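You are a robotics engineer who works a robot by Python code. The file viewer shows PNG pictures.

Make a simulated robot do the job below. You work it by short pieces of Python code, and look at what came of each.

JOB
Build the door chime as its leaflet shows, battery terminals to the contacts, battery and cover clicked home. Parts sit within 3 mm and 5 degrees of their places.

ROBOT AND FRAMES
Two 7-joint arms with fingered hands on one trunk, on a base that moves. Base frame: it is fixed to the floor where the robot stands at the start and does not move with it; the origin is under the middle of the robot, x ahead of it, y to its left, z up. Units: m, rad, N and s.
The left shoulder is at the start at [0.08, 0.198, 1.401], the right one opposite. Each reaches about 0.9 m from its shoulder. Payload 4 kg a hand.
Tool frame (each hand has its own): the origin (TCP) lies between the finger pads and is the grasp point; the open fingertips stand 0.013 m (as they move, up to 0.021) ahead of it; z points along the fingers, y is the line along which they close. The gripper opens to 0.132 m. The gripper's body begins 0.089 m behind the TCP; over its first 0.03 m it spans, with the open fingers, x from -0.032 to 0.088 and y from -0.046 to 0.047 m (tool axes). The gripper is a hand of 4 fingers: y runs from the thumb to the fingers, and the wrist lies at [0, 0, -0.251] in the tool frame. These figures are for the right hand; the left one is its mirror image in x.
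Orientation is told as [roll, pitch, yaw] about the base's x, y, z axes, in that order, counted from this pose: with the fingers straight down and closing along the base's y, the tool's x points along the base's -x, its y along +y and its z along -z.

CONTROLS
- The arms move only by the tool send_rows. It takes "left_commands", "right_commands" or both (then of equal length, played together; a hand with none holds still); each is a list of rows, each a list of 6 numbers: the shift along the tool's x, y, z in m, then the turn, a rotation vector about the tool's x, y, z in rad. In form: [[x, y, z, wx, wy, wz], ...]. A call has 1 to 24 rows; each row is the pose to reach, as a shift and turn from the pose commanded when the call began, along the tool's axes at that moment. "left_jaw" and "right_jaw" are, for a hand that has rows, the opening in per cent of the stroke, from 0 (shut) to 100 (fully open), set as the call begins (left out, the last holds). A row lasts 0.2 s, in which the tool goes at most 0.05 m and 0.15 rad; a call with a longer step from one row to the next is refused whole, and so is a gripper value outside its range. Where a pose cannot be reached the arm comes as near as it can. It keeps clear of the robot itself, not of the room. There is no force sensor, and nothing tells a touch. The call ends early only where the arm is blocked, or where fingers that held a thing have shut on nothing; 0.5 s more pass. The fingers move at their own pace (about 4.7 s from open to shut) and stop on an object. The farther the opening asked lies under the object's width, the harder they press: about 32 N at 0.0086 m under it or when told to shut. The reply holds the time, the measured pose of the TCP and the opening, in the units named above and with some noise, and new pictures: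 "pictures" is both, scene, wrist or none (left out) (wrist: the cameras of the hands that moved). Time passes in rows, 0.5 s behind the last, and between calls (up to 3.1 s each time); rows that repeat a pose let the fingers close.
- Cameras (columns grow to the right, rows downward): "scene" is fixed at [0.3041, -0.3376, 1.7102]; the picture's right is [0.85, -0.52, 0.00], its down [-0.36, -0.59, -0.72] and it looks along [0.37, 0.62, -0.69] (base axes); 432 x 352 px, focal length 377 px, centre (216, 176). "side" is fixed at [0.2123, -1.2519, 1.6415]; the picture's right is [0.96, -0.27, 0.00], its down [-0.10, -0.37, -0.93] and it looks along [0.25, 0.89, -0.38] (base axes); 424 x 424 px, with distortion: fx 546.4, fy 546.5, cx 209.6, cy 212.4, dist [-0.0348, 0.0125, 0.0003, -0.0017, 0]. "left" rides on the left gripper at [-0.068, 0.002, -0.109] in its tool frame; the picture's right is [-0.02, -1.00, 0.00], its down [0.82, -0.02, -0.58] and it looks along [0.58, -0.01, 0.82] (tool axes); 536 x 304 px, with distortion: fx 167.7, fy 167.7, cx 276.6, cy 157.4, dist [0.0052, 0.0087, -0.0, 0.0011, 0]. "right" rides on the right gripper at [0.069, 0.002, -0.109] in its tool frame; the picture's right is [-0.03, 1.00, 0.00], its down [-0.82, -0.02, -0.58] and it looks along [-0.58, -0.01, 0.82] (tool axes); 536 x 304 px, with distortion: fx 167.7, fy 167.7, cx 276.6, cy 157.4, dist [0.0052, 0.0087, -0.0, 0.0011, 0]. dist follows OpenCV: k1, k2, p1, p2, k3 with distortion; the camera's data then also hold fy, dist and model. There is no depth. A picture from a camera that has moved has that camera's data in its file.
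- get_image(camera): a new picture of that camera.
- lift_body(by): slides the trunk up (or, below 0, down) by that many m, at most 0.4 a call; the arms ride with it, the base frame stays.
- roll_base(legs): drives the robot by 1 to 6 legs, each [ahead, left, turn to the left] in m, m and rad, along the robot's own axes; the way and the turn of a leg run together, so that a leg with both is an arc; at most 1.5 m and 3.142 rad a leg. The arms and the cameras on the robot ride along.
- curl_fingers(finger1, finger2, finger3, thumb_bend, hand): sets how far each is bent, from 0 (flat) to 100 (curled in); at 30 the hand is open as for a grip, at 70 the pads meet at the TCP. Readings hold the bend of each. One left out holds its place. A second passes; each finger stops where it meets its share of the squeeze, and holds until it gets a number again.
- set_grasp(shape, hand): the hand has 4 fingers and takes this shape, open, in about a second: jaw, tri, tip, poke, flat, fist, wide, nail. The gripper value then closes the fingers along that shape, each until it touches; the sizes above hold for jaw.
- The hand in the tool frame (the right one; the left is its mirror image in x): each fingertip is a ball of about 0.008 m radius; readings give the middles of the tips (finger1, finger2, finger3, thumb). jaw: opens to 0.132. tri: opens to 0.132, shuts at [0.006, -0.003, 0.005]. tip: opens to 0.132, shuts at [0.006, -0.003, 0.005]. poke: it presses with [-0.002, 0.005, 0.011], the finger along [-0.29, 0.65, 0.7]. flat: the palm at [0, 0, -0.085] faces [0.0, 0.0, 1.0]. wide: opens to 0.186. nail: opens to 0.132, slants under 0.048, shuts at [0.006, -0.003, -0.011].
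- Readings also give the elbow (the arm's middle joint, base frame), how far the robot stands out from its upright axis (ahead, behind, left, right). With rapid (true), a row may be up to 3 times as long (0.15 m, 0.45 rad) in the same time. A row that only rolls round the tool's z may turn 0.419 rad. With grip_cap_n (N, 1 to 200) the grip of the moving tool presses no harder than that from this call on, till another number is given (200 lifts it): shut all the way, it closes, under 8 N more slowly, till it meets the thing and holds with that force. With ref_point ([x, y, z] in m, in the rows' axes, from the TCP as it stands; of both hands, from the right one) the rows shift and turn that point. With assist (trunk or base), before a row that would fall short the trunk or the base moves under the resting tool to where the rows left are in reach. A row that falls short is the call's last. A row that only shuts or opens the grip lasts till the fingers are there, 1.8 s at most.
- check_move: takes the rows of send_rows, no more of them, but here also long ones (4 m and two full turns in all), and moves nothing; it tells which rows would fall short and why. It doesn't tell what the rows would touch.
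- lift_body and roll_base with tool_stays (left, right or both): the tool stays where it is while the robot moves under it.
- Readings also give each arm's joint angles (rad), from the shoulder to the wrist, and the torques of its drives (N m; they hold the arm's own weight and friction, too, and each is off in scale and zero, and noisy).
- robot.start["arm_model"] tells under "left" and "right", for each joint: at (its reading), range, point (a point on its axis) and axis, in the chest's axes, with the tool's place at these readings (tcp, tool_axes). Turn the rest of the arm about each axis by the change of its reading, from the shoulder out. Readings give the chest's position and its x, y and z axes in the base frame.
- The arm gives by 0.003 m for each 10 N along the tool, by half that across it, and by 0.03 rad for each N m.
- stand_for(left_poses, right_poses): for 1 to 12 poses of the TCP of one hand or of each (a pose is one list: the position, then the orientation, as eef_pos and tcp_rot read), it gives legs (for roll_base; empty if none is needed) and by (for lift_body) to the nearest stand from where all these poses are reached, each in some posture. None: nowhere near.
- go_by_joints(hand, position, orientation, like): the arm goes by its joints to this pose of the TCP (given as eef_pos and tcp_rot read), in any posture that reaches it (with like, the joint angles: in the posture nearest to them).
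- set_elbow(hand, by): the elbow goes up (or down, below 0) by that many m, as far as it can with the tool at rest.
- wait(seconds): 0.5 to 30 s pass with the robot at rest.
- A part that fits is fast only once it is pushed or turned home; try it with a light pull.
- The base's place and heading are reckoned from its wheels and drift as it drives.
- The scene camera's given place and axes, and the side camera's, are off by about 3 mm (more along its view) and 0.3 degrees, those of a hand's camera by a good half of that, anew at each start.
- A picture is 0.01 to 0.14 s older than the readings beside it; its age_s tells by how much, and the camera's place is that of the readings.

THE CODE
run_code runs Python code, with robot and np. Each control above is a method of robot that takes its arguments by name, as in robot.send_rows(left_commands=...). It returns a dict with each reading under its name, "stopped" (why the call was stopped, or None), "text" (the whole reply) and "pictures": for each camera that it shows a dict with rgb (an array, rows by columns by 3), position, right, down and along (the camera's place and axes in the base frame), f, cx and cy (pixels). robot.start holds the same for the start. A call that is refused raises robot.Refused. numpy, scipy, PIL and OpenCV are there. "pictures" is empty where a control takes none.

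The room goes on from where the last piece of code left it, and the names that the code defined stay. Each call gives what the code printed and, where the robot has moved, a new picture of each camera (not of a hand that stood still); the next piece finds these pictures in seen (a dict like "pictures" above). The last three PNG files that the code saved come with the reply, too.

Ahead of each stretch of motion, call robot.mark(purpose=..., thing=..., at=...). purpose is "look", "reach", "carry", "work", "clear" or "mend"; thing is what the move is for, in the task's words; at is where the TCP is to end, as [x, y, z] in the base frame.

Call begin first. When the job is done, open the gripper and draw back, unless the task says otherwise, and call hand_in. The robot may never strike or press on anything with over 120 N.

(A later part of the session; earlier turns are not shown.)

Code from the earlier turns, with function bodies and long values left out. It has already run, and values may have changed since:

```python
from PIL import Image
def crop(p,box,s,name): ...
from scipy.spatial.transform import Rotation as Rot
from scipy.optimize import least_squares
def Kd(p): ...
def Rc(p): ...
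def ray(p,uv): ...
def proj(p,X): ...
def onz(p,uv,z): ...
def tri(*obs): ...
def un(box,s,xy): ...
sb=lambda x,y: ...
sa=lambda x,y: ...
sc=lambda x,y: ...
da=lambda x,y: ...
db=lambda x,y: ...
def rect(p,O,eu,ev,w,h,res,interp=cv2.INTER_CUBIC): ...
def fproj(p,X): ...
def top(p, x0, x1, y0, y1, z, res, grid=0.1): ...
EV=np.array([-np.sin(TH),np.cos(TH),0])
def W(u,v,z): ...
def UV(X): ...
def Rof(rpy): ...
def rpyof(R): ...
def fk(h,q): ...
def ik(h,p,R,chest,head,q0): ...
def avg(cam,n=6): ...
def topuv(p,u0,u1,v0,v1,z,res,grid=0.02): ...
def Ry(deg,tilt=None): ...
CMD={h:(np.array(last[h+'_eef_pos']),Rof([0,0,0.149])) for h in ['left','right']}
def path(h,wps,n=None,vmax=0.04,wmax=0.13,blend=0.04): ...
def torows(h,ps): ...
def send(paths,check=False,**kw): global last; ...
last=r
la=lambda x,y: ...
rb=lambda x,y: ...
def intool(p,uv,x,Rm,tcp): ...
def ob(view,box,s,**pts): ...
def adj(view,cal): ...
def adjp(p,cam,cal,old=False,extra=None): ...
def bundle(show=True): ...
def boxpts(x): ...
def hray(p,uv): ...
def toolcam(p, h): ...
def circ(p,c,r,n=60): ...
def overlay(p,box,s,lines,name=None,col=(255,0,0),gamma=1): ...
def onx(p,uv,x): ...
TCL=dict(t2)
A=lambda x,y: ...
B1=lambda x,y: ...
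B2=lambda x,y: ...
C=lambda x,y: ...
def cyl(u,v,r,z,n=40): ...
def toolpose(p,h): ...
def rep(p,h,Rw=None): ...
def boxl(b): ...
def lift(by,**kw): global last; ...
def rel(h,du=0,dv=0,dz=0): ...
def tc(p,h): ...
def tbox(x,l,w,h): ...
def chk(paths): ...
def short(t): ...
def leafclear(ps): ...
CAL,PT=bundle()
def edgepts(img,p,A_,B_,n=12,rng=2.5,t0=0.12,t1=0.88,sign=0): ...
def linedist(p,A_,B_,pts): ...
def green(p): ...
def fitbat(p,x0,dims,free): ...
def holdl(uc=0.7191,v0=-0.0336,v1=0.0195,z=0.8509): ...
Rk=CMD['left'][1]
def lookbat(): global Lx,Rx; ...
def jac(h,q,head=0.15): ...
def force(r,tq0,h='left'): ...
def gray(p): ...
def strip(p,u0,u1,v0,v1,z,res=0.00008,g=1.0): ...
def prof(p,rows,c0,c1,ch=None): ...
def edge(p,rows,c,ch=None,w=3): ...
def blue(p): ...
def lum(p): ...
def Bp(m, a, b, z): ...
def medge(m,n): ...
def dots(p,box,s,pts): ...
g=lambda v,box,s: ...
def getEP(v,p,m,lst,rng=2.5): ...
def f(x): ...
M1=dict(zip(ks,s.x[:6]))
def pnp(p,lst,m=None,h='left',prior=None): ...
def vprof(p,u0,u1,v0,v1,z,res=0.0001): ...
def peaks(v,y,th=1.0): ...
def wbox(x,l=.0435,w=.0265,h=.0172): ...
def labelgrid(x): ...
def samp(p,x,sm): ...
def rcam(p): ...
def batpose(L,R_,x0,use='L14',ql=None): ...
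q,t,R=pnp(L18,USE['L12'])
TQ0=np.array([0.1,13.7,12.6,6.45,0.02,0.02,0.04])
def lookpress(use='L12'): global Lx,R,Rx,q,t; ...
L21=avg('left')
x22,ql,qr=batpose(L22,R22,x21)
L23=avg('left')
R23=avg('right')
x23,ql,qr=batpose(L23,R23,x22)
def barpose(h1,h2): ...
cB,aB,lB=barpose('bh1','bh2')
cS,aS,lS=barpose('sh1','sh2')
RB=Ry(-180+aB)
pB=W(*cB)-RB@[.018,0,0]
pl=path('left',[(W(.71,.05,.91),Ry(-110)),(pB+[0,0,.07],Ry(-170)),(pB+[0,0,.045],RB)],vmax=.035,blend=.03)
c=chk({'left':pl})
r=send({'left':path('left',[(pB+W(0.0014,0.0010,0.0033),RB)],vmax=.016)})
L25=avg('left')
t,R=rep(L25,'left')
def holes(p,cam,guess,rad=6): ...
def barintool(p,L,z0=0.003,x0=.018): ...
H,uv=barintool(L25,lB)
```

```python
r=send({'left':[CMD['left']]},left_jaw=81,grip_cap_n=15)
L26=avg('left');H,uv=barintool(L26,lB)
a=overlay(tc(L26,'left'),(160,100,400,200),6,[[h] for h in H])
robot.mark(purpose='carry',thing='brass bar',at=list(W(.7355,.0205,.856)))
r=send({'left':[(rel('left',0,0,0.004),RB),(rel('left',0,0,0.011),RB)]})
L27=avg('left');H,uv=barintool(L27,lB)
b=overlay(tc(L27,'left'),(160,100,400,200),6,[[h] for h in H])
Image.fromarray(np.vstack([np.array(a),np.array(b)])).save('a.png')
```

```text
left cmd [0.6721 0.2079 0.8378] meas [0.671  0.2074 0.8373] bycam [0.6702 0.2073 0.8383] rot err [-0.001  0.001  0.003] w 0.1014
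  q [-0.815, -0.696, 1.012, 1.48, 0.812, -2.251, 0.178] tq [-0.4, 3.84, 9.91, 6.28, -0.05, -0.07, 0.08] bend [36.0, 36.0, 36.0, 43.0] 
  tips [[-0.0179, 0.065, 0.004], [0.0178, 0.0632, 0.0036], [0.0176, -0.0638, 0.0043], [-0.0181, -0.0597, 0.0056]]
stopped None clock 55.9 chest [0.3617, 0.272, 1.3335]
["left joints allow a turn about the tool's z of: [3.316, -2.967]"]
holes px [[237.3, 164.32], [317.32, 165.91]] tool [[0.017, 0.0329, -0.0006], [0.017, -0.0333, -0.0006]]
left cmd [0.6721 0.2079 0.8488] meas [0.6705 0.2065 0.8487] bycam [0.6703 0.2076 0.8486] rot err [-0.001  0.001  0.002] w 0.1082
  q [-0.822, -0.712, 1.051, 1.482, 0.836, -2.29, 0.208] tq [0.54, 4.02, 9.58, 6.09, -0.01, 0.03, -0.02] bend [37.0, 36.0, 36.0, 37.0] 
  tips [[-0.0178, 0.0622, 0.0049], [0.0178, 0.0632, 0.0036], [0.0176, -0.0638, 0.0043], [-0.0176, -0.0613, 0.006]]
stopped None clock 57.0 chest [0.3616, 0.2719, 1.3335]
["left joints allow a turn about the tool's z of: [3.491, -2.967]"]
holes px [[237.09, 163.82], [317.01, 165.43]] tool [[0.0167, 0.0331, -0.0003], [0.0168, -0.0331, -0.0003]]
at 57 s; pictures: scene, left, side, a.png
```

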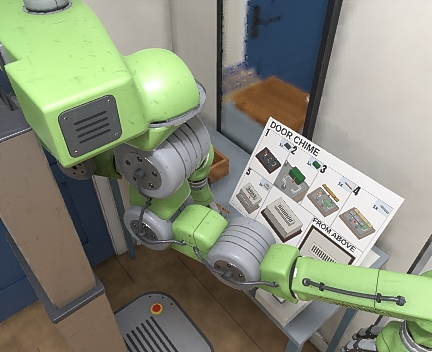

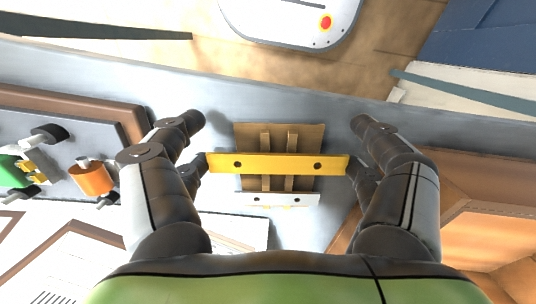

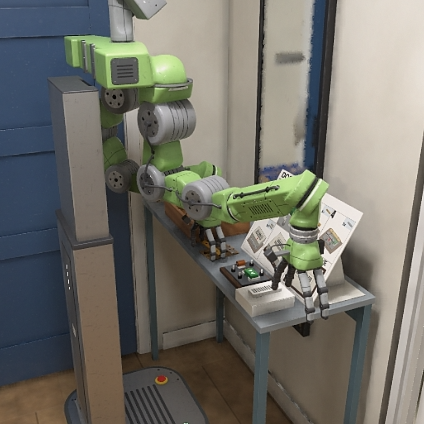

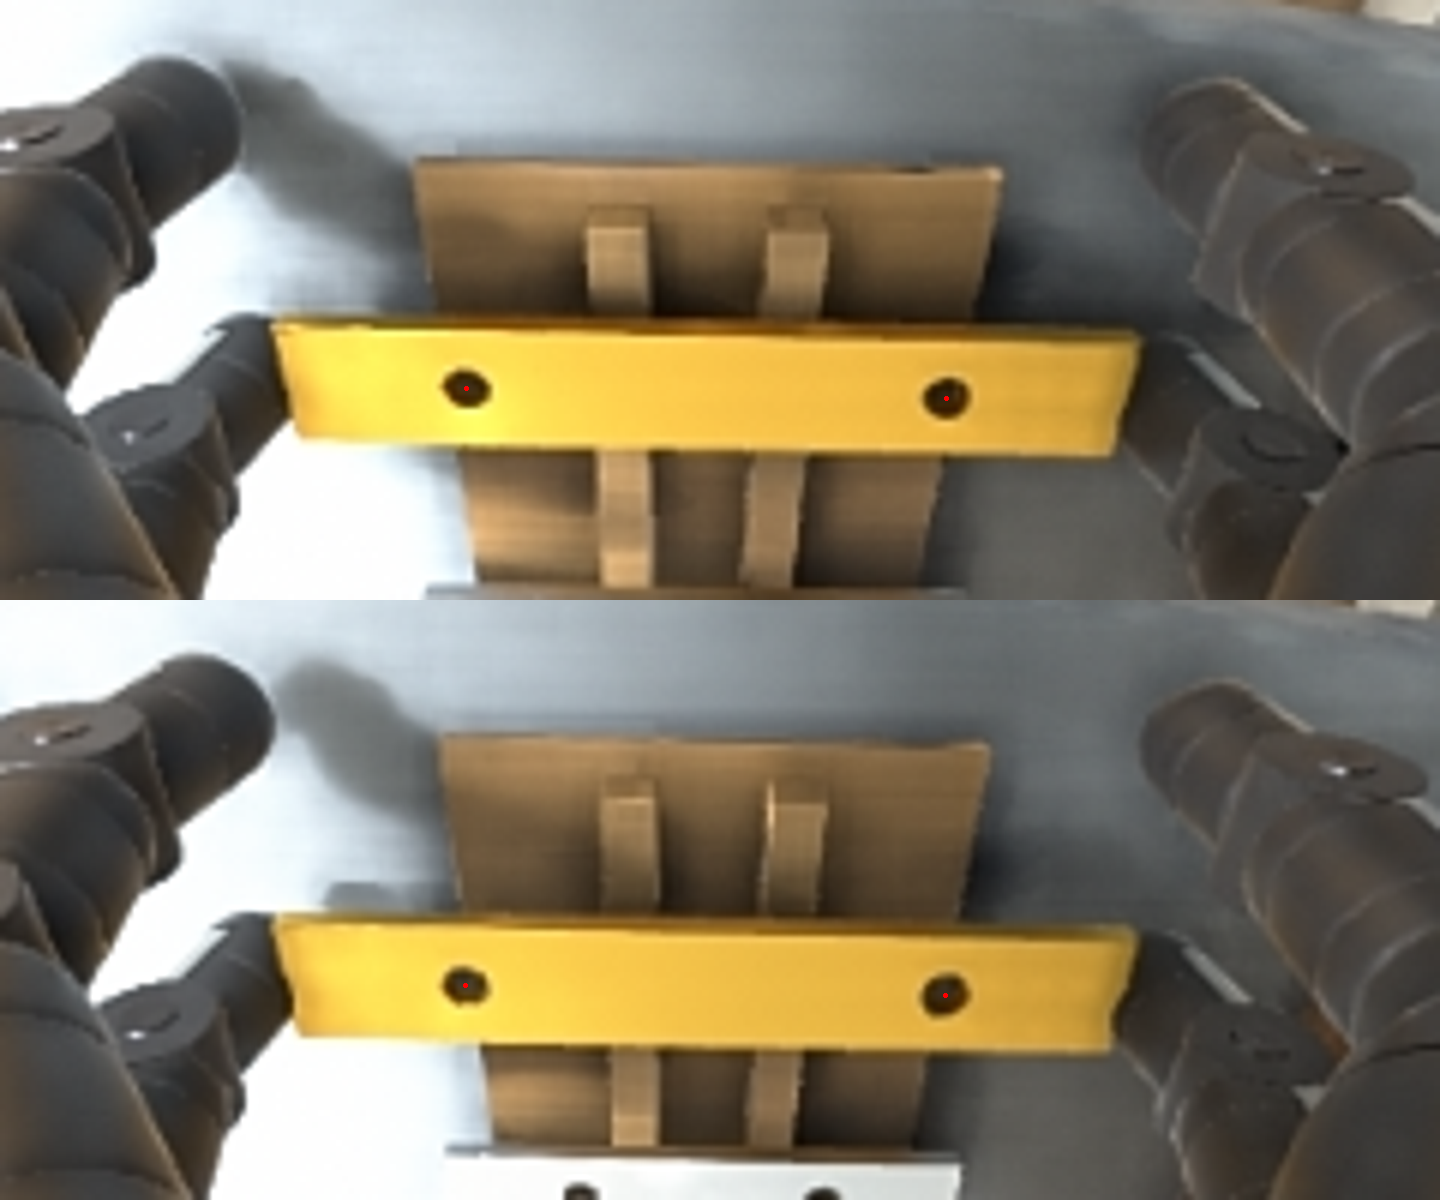

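```python
def barroll(p,H,w=0.0198):
    c=H.mean(0);out=[]
    for sx in (-1,1):
        A_,B_=H[0]+[sx*w/2,-.008,0],H[1]+[sx*w/2,.008,0]
        e=edgepts(lum(p),TCL,A_,B_,n=14,rng=1.8,t0=0,t1=1,sign=-sx);out.append(np.mean([onz(TCL,u,c[2])[0] for u in e]))
    print('edges x',np.round(out,4),'width',round(out[1]-out[0],5),'mid-hole',round(np.mean(out)-c[0],5))
for p in (L25,L26,L27): barroll(p,barintool(p,lB)[0])
RP=Ry(-180.3)
pl=path('left',[(rel('left',0.005,-0.01,0.047),None),(W(.738,.04,.902),RP),(W(.7385,.0213,.888),RP)],vmax=.03,blend=.025)
c=chk({'left':pl});print(len(pl),c)
if c.startswith('every'):
    r=send({'left':pl})
    L28=avg('left');R28=avg('right');t,R=rep(L28,'left');H,uv=barintool(L28,lB);barroll(L28,H)
    def platel(m): return [list(medge(m,n)) for n in ('pF','pN','pR','pL')]
    overlay(adjp(L28,'left',CAL),(170,60,390,200),6,platel(M1)+[[PT['pin%d'%i]] for i in (1,2,3,4)],'a.png')
    overlay(adjp(R28,'right',CAL),(446,105,536,195),11,platel(M1),'b.png',gamma=0.7)
```

```text
holes px [[237.82, 162.28], [316.29, 163.67]] tool [[0.0173, 0.0331, 0.0026], [0.0172, -0.0331, 0.0026]]
edges x [0.0079 0.0269] width 0.01899 mid-hole 0.00013
holes px [[237.3, 164.32], [317.32, 165.91]] tool [[0.017, 0.0329, -0.0006], [0.017, -0.0333, -0.0006]]
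edges x [0.0073 0.0272] width 0.0199 mid-hole 0.00026
holes px [[237.09, 163.82], [317.01, 165.43]] tool [[0.0167, 0.0331, -0.0003], [0.0168, -0.0331, -0.0003]]
edges x [0.0072 0.027 ] width 0.01977 mid-hole 0.00031
11 every row is in reach
left cmd [0.7385 0.0213 0.888 ] meas [0.7385 0.0196 0.8864] bycam [0.7371 0.0185 0.8857] rot err [0.004 0.002 0.001] w 0.1082
  q [-0.988, 0.051, 0.935, 0.815, 0.82, -2.271, 0.23] tq [0.26, 12.81, 12.78, 6.61, -0.1, 0.05, -0.03] bend [38.0, 37.0, 37.0, 37.0] 
  tips [[-0.0178, 0.0622, 0.0049], [0.0179, 0.0626, 0.0054], [0.018, -0.0632, 0.0051], [-0.0176, -0.0613, 0.006]]
stopped None clock 59.7 chest [0.3614, 0.2722, 1.3342]
["left joints allow a turn about the tool's z of: [3.491, -2.967]"]
true tcp [0.7367 0.0185 0.8856] minus cmd [-0.0018 -0.0028 -0.0024] rot(uvz) deg [0.14 0.07 0.1 ]
holes px [[237.38, 165.06], [317.19, 165.79]] tool [[0.0179, 0.0329, -0.0005], [0.0171, -0.0333, -0.0005]]
edges x [0.0067 0.0274] width 0.02067 mid-hole -0.00046
at 60 s; pictures: scene, left, side, a.png, b.png
```

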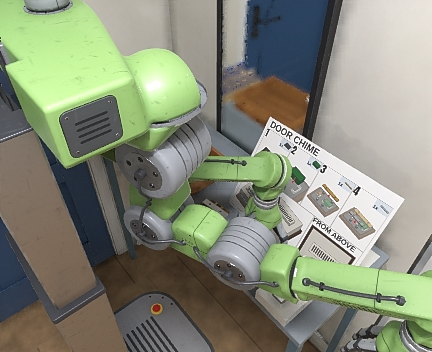

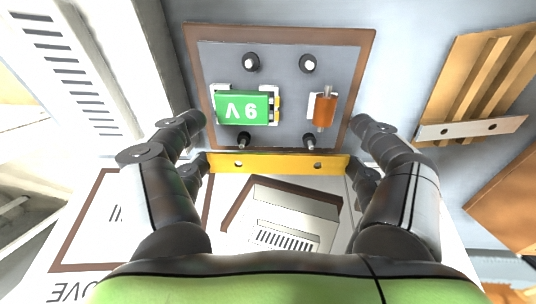

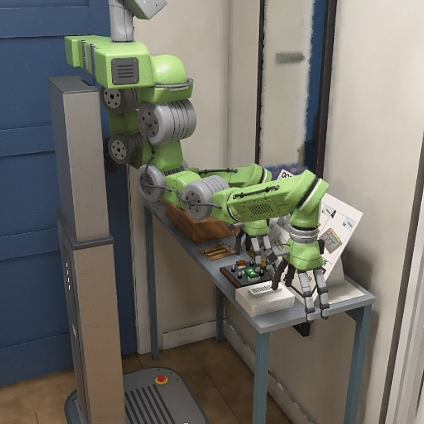

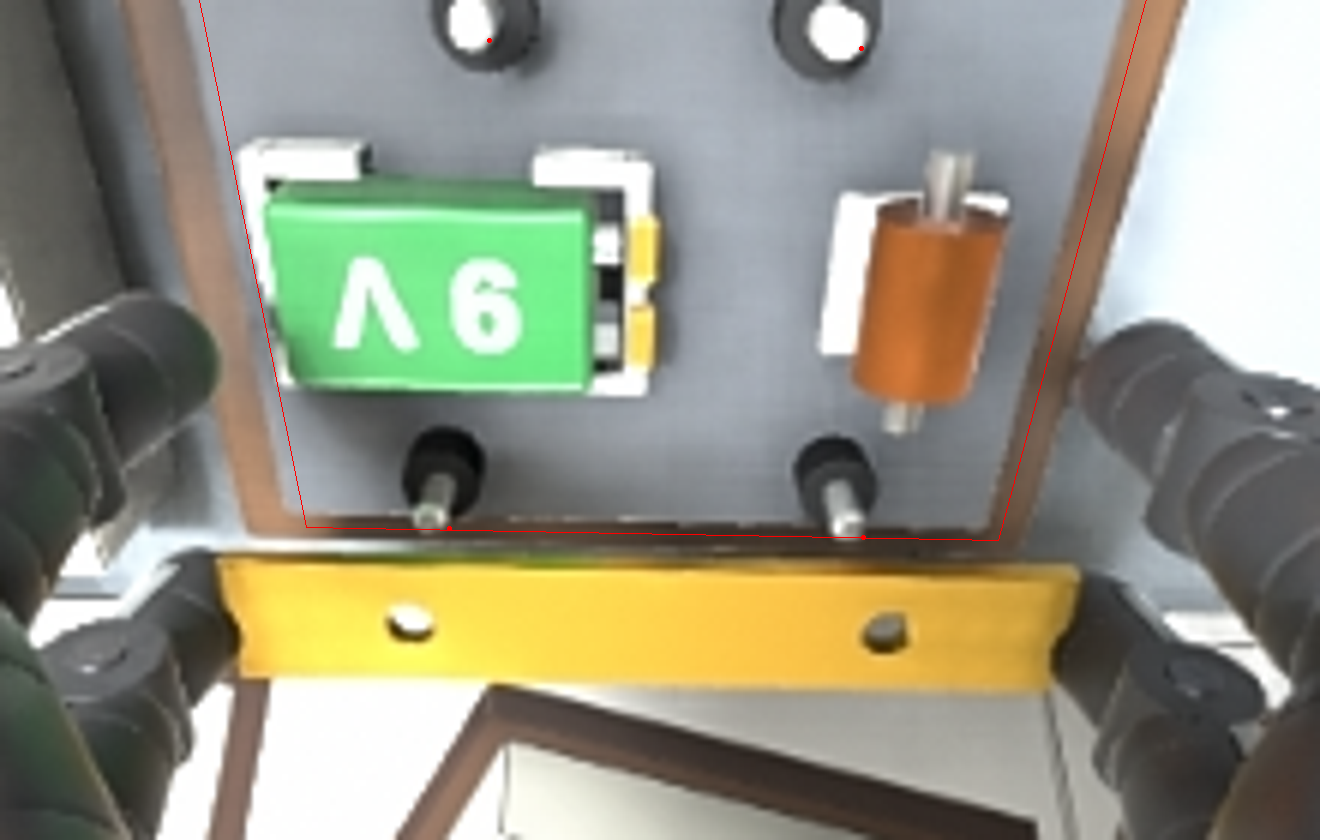

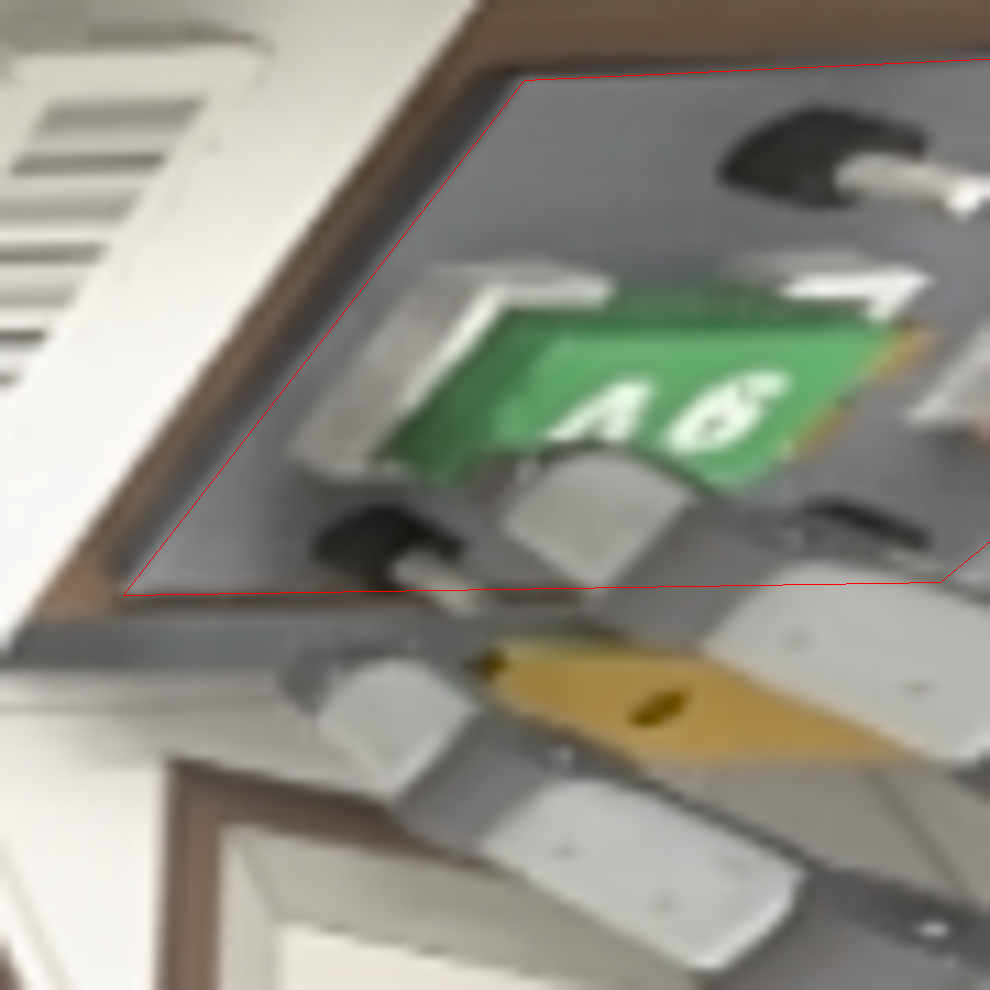

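```python
U180=[('pF',.03,.12),('pF',.25,.72),('pF',.85,.97),('pN',.03,.97),('pR',.03,.97),('pL',.03,.97)]
q28,t28,R28t=pnp(L28,U180);q28,t28,R28t=pnp(L28,U180)
PINS={1:(-.0343,.0221),2:(-.0343,-.0221),3:(.0343,.0331),4:(.0343,-.0331)}
def pinl(m,zt=.8632):
    o=[]
    for a,b in PINS.values():
        u,v,_=UV(Bp(m,a,b,0));o+=[cyl(u,v,.0062,.8497),cyl(u,v,.0021,zt)]
    return o
overlay(q28,(215,40,345,160),9,pinl(M1)+platel(M1),'a.png',gamma=.8)
q21=pnp(L21,[('pF',.02,.97),('pN',.02,.97),('pR',.03,.97),('pL',.05,.25),('pL',.75,.95)])[0]
overlay(q21,(220,70,330,175),10,pinl(M1)+platel(M1),'b.png',gamma=.8)
def barl(x,Lb,Lh,w=.0194,h=.004,rh=.003):
    R=Rot.from_rotvec(x[3:6]).as_matrix();T=lambda a,b,c:x[:3]+R@[a,b,c];tt=np.linspace(0,2*np.pi,30)
    return [[T(-w/2,Lb/2,0),T(w/2,Lb/2,0),T(w/2,-Lb/2,0),T(-w/2,-Lb/2,0),T(-w/2,Lb/2,0)],[T(-w/2,Lb/2,h),T(-w/2,-Lb/2,h)]]+[[T(rh*np.cos(a),s*Lh/2+rh*np.sin(a),0) for a in tt] for s in (1,-1)]
ims=[np.array(overlay(tc(p,'left'),(200,145,356,182),9,barl(np.array(x),.116,lB))) for p,x in [(L25,[.01725,0,.0026,0,0,0]),(L27,[.01675,0,-.0003,0,.05,0]),(L28,[.0168,0,-.0003,0,.12,0])]]
Image.fromarray(np.vstack(ims)).save('c.png')
```

```text
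pnp tcp [0.7386 0.0211 0.8861] minus cmd [ 0.0001 -0.0002 -0.0019] rot [  0.07   0.18 -90.13] res 0.34
pnp tcp [0.7386 0.0211 0.8861] minus cmd [ 0.0001 -0.0002 -0.0019] rot [  0.07   0.18 -90.13] res 0.34
pnp tcp [0.7151 0.013  0.9032] minus cmd [-0.0234 -0.0083  0.0152] rot [-0.01 -0.03 -0.42] res 0.54
at 60 s; pictures: a.png, b.png, c.png
```

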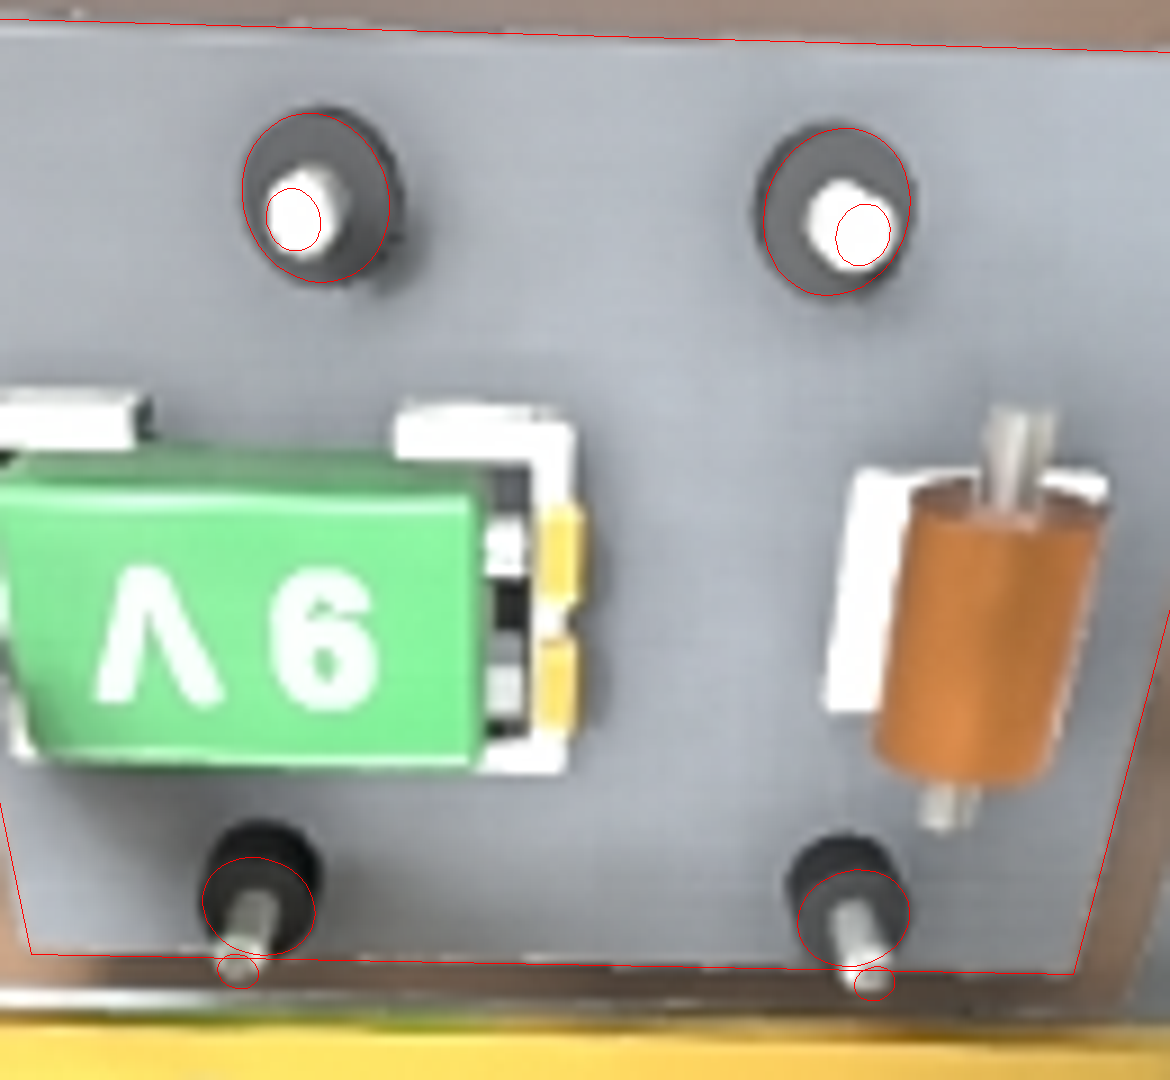

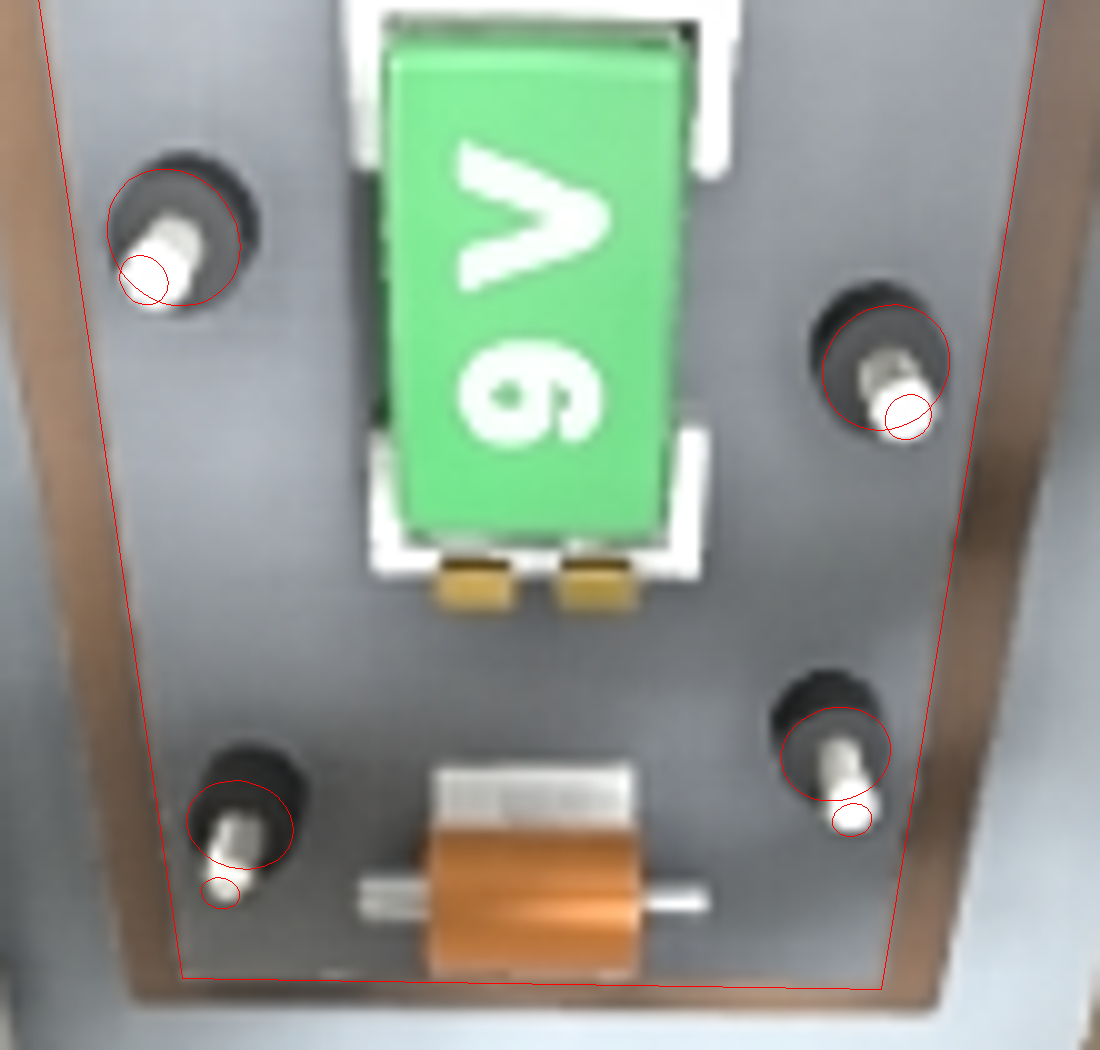

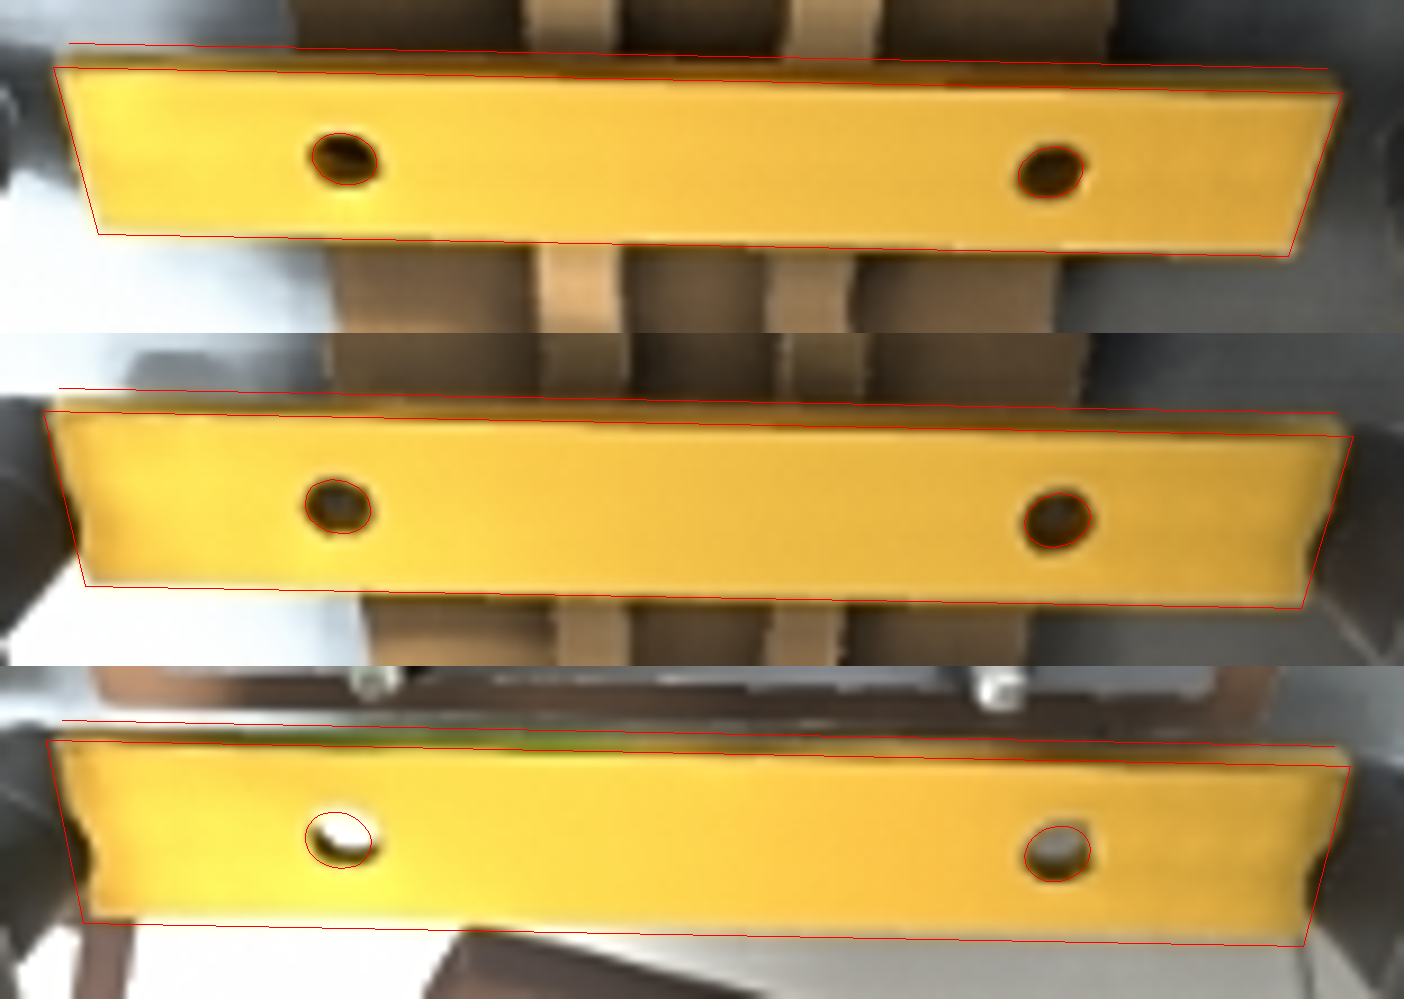

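```python
PINS={1:(-.0341,.0220),2:(-.0341,-.0220),3:(.0341,.0329),4:(.0341,-.0332)}
def goto_pt(ptool,target,Rnew,t_true,R_true):
    # commanded TCP such that the tool point lands on target, keeping the present command/true offsets
    dR=R_true@CMD['left'][1].T
    return target-dR@Rnew@np.array(ptool)-(t_true-CMD['left'][0])
HB=np.array([.017,-.0001,.0032])
RP5=Ry(-180.3,EV*np.radians(5))
tgt=(Bp(M1,*PINS[3],.866)+Bp(M1,*PINS[4],.866))/2
p1=goto_pt(HB,tgt,RP5,t28,R28t);print(UV(p1))
r=send({'left':path('left',[(p1,RP5)],n=3)})
def fitbar(p,x0,Lb,Lh,w=.0194):
    x=np.array(x0,float);img=np.asarray(p['rgb'],float);img=lum(p)
    return x
U180b=[('pN',.03,.97),('pR',.03,.3),('pL',.03,.3),('pR',.62,.7),('pL',.62,.7)]
def lookbar(xb,Lb,Lh,pins,use,box=(200,130,356,190)):
    global Lx,Rx,q,t,R
    Lx=avg('left');Rx=avg('right');print('F',force(last,TQ0))
    q,t,R=pnp(Lx,use)
    for i,s in zip(pins,(-1,1)):
        h=t+R@(xb[:3]+Rot.from_rotvec(xb[3:]).as_matrix()@[0,s*Lh/2,.003]);print('hole-pin',i,UV(h-Bp(M1,*PINS[i],.8628)))
    bw=[[t+R@x for x in l] for l in barl(xb,Lb,Lh,h=.003)]
    a=overlay(q,box,9,bw+pinl(M1,.8628)+platel(M1));b=overlay(q,box,9,[])
    Image.fromarray(np.vstack([np.array(a),np.array(b)])).save('a.png')
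    overlay(q,(160,20,400,200),5,pinl(M1,.8628)+platel(M1),'b.png')
    overlay(rcam(Rx),(446,105,536,185),12,bw[:1],'c.png',gamma=0.7)
xb=np.array([.0167,-.0001,.0002,0,.09,0]);lookbar(xb,.116,lB,(3,4),U180b)
```

```text
[0.7369 0.0205 0.8725]
left cmd [0.7369 0.0205 0.8725] meas [0.7363 0.0186 0.8701] bycam [0.7361 0.0182 0.8723] rot err [0.004 0.002 0.   ] w 0.1079
  q [-0.955, 0.11, 0.888, 0.745, 0.881, -2.251, 0.201] tq [0.03, 13.43, 12.64, 6.83, 0.07, -0.09, 0.03] bend [38.0, 37.0, 37.0, 37.0] 
  tips [[-0.0178, 0.0622, 0.0049], [0.0179, 0.0626, 0.0054], [0.018, -0.0632, 0.0051], [-0.0176, -0.0613, 0.006]]
stopped None clock 60.8 chest [0.3617, 0.272, 1.3342]
["left joints allow a turn about the tool's z of: [3.316, -2.967]"]
F [ 0.67 -0.77 -1.09  0.03  0.02  0.01]
pnp tcp [0.7368 0.0191 0.8715] minus cmd [-0.0001 -0.0014 -0.001 ] rot [ -4.02   4.1  -90.15] res 0.26
hole-pin 3 [-0.0003 -0.0011  0.0041]
hole-pin 4 [-0.0003 -0.0013  0.004 ]
at 61 s; pictures: scene, left, side, a.png, b.png, c.png
```

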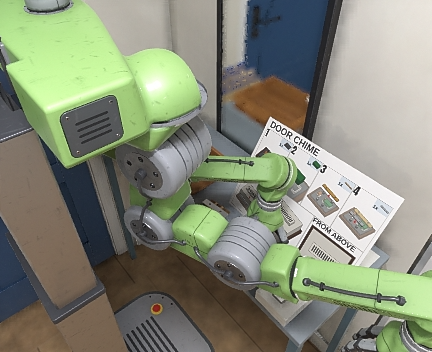

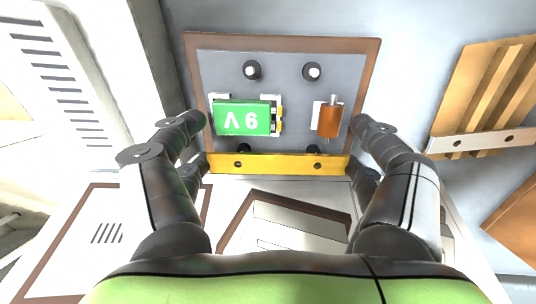

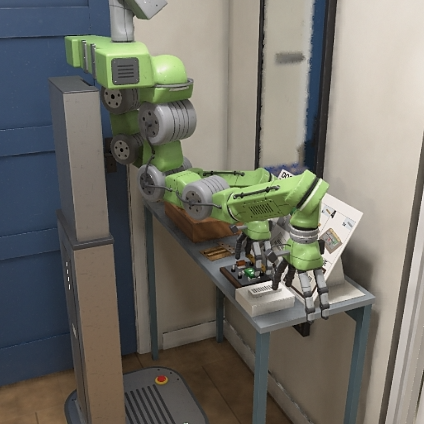

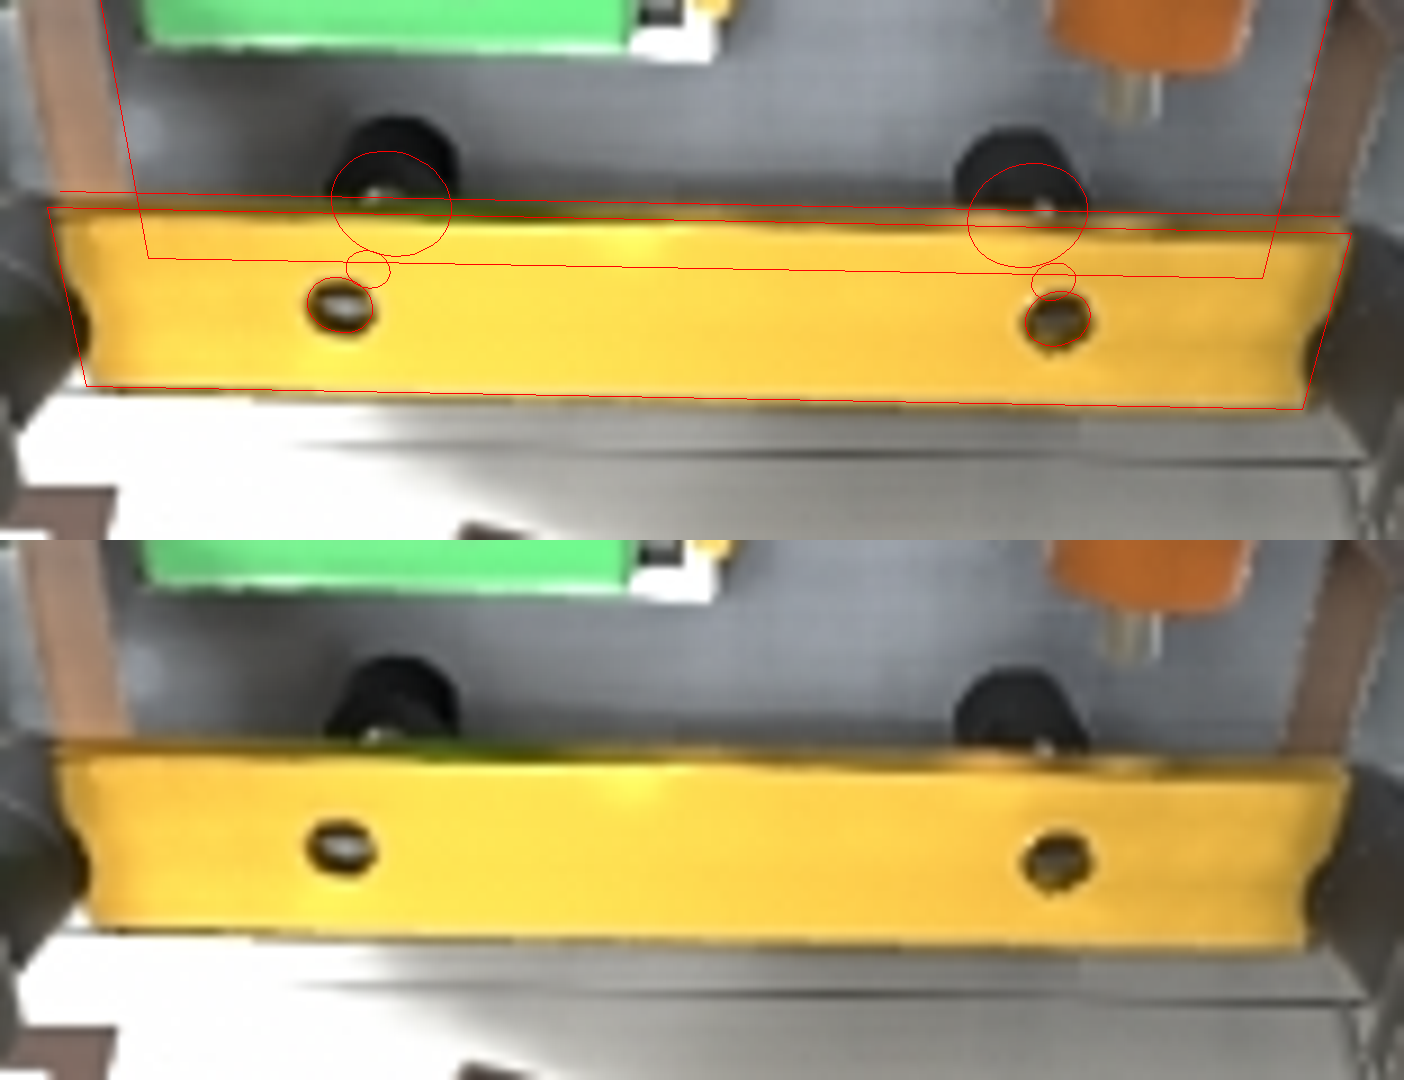

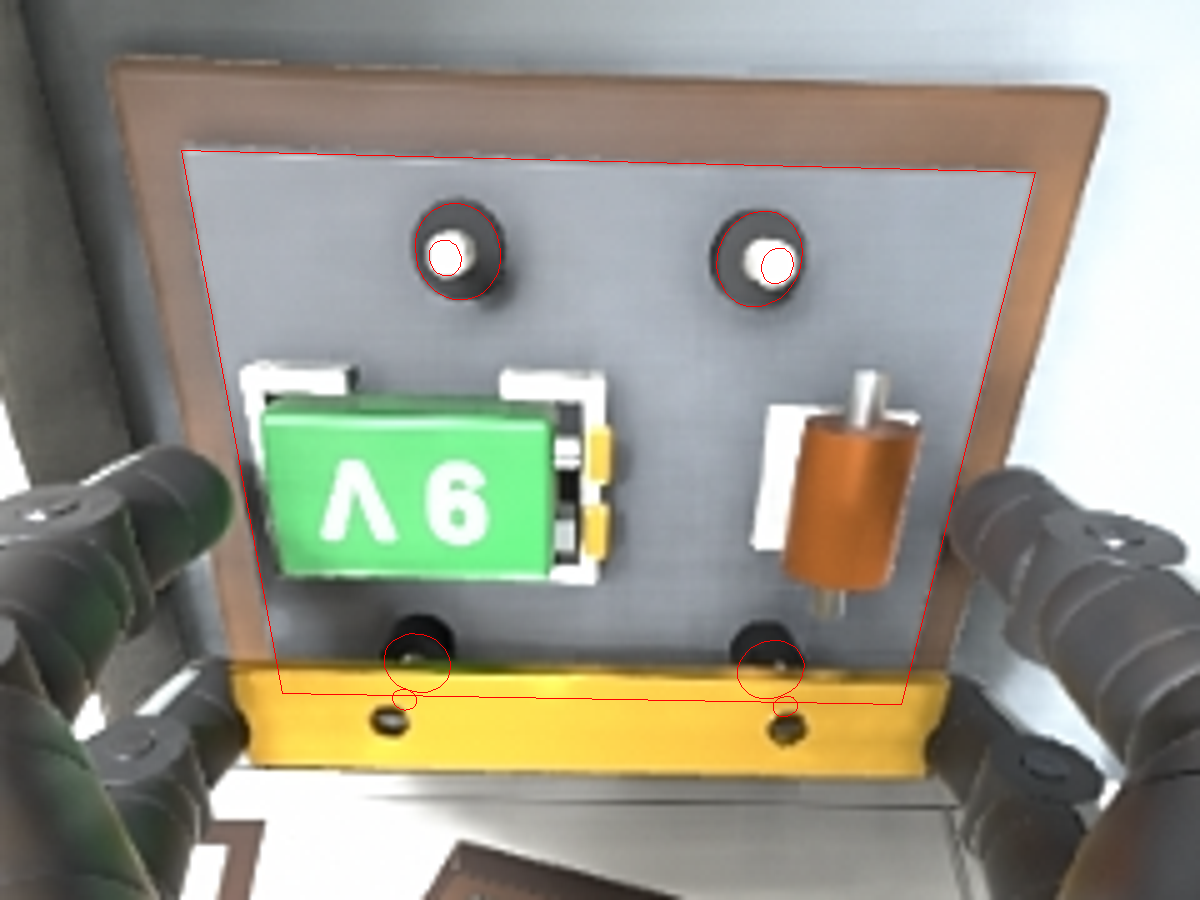

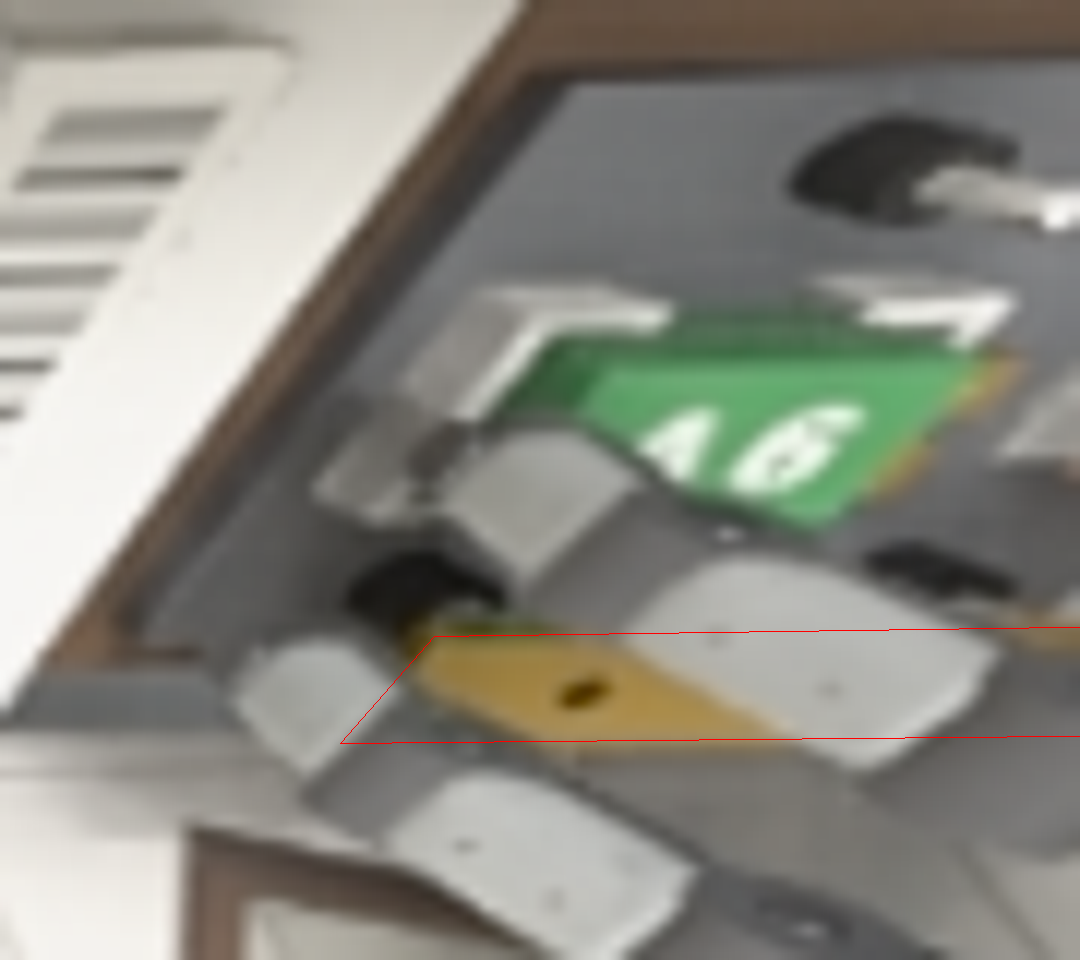

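```python
xb=np.array([.0170,-.0002,.0002,0,.09,0])
r=send({'left':[(rel('left',0,0.0011,-0.0015),RP5),(rel('left',0,0.0011,-0.0035),RP5),(rel('left',0,0.0011,-0.006),RP5),(rel('left',0,0.0011,-0.0085),RP5)]})
lookbar(xb,.116,lB,(3,4),U180b)
```

```text
left cmd [0.7369 0.0216 0.864 ] meas [0.7359 0.0195 0.8641] bycam [0.7363 0.02   0.8643] rot err [0.002 0.002 0.   ] w 0.1079
  q [-0.955, 0.108, 0.871, 0.75, 0.866, -2.227, 0.183] tq [-0.11, 13.44, 12.78, 6.86, 0.08, 0.0, 0.07] bend [38.0, 37.0, 37.0, 37.0] 
  tips [[-0.0178, 0.0622, 0.0049], [0.0179, 0.0626, 0.0054], [0.018, -0.0632, 0.0051], [-0.0176, -0.0613, 0.006]]
stopped None clock 62.2 chest [0.3616, 0.2721, 1.3342]
["left joints allow a turn about the tool's z of: [3.316, -2.967]"]
F [ 0.63 -0.36 -0.96  0.02  0.04 -0.03]
pnp tcp [0.7361 0.0202 0.8643] minus cmd [-0.0009 -0.0014  0.0003] rot [ -3.85   3.94 -90.2 ] res 0.49
hole-pin 3 [-0.0006  0.     -0.0031]
hole-pin 4 [-0.0008 -0.0001 -0.0031]
at 62 s; pictures: scene, left, side, a.png, b.png, c.png
```

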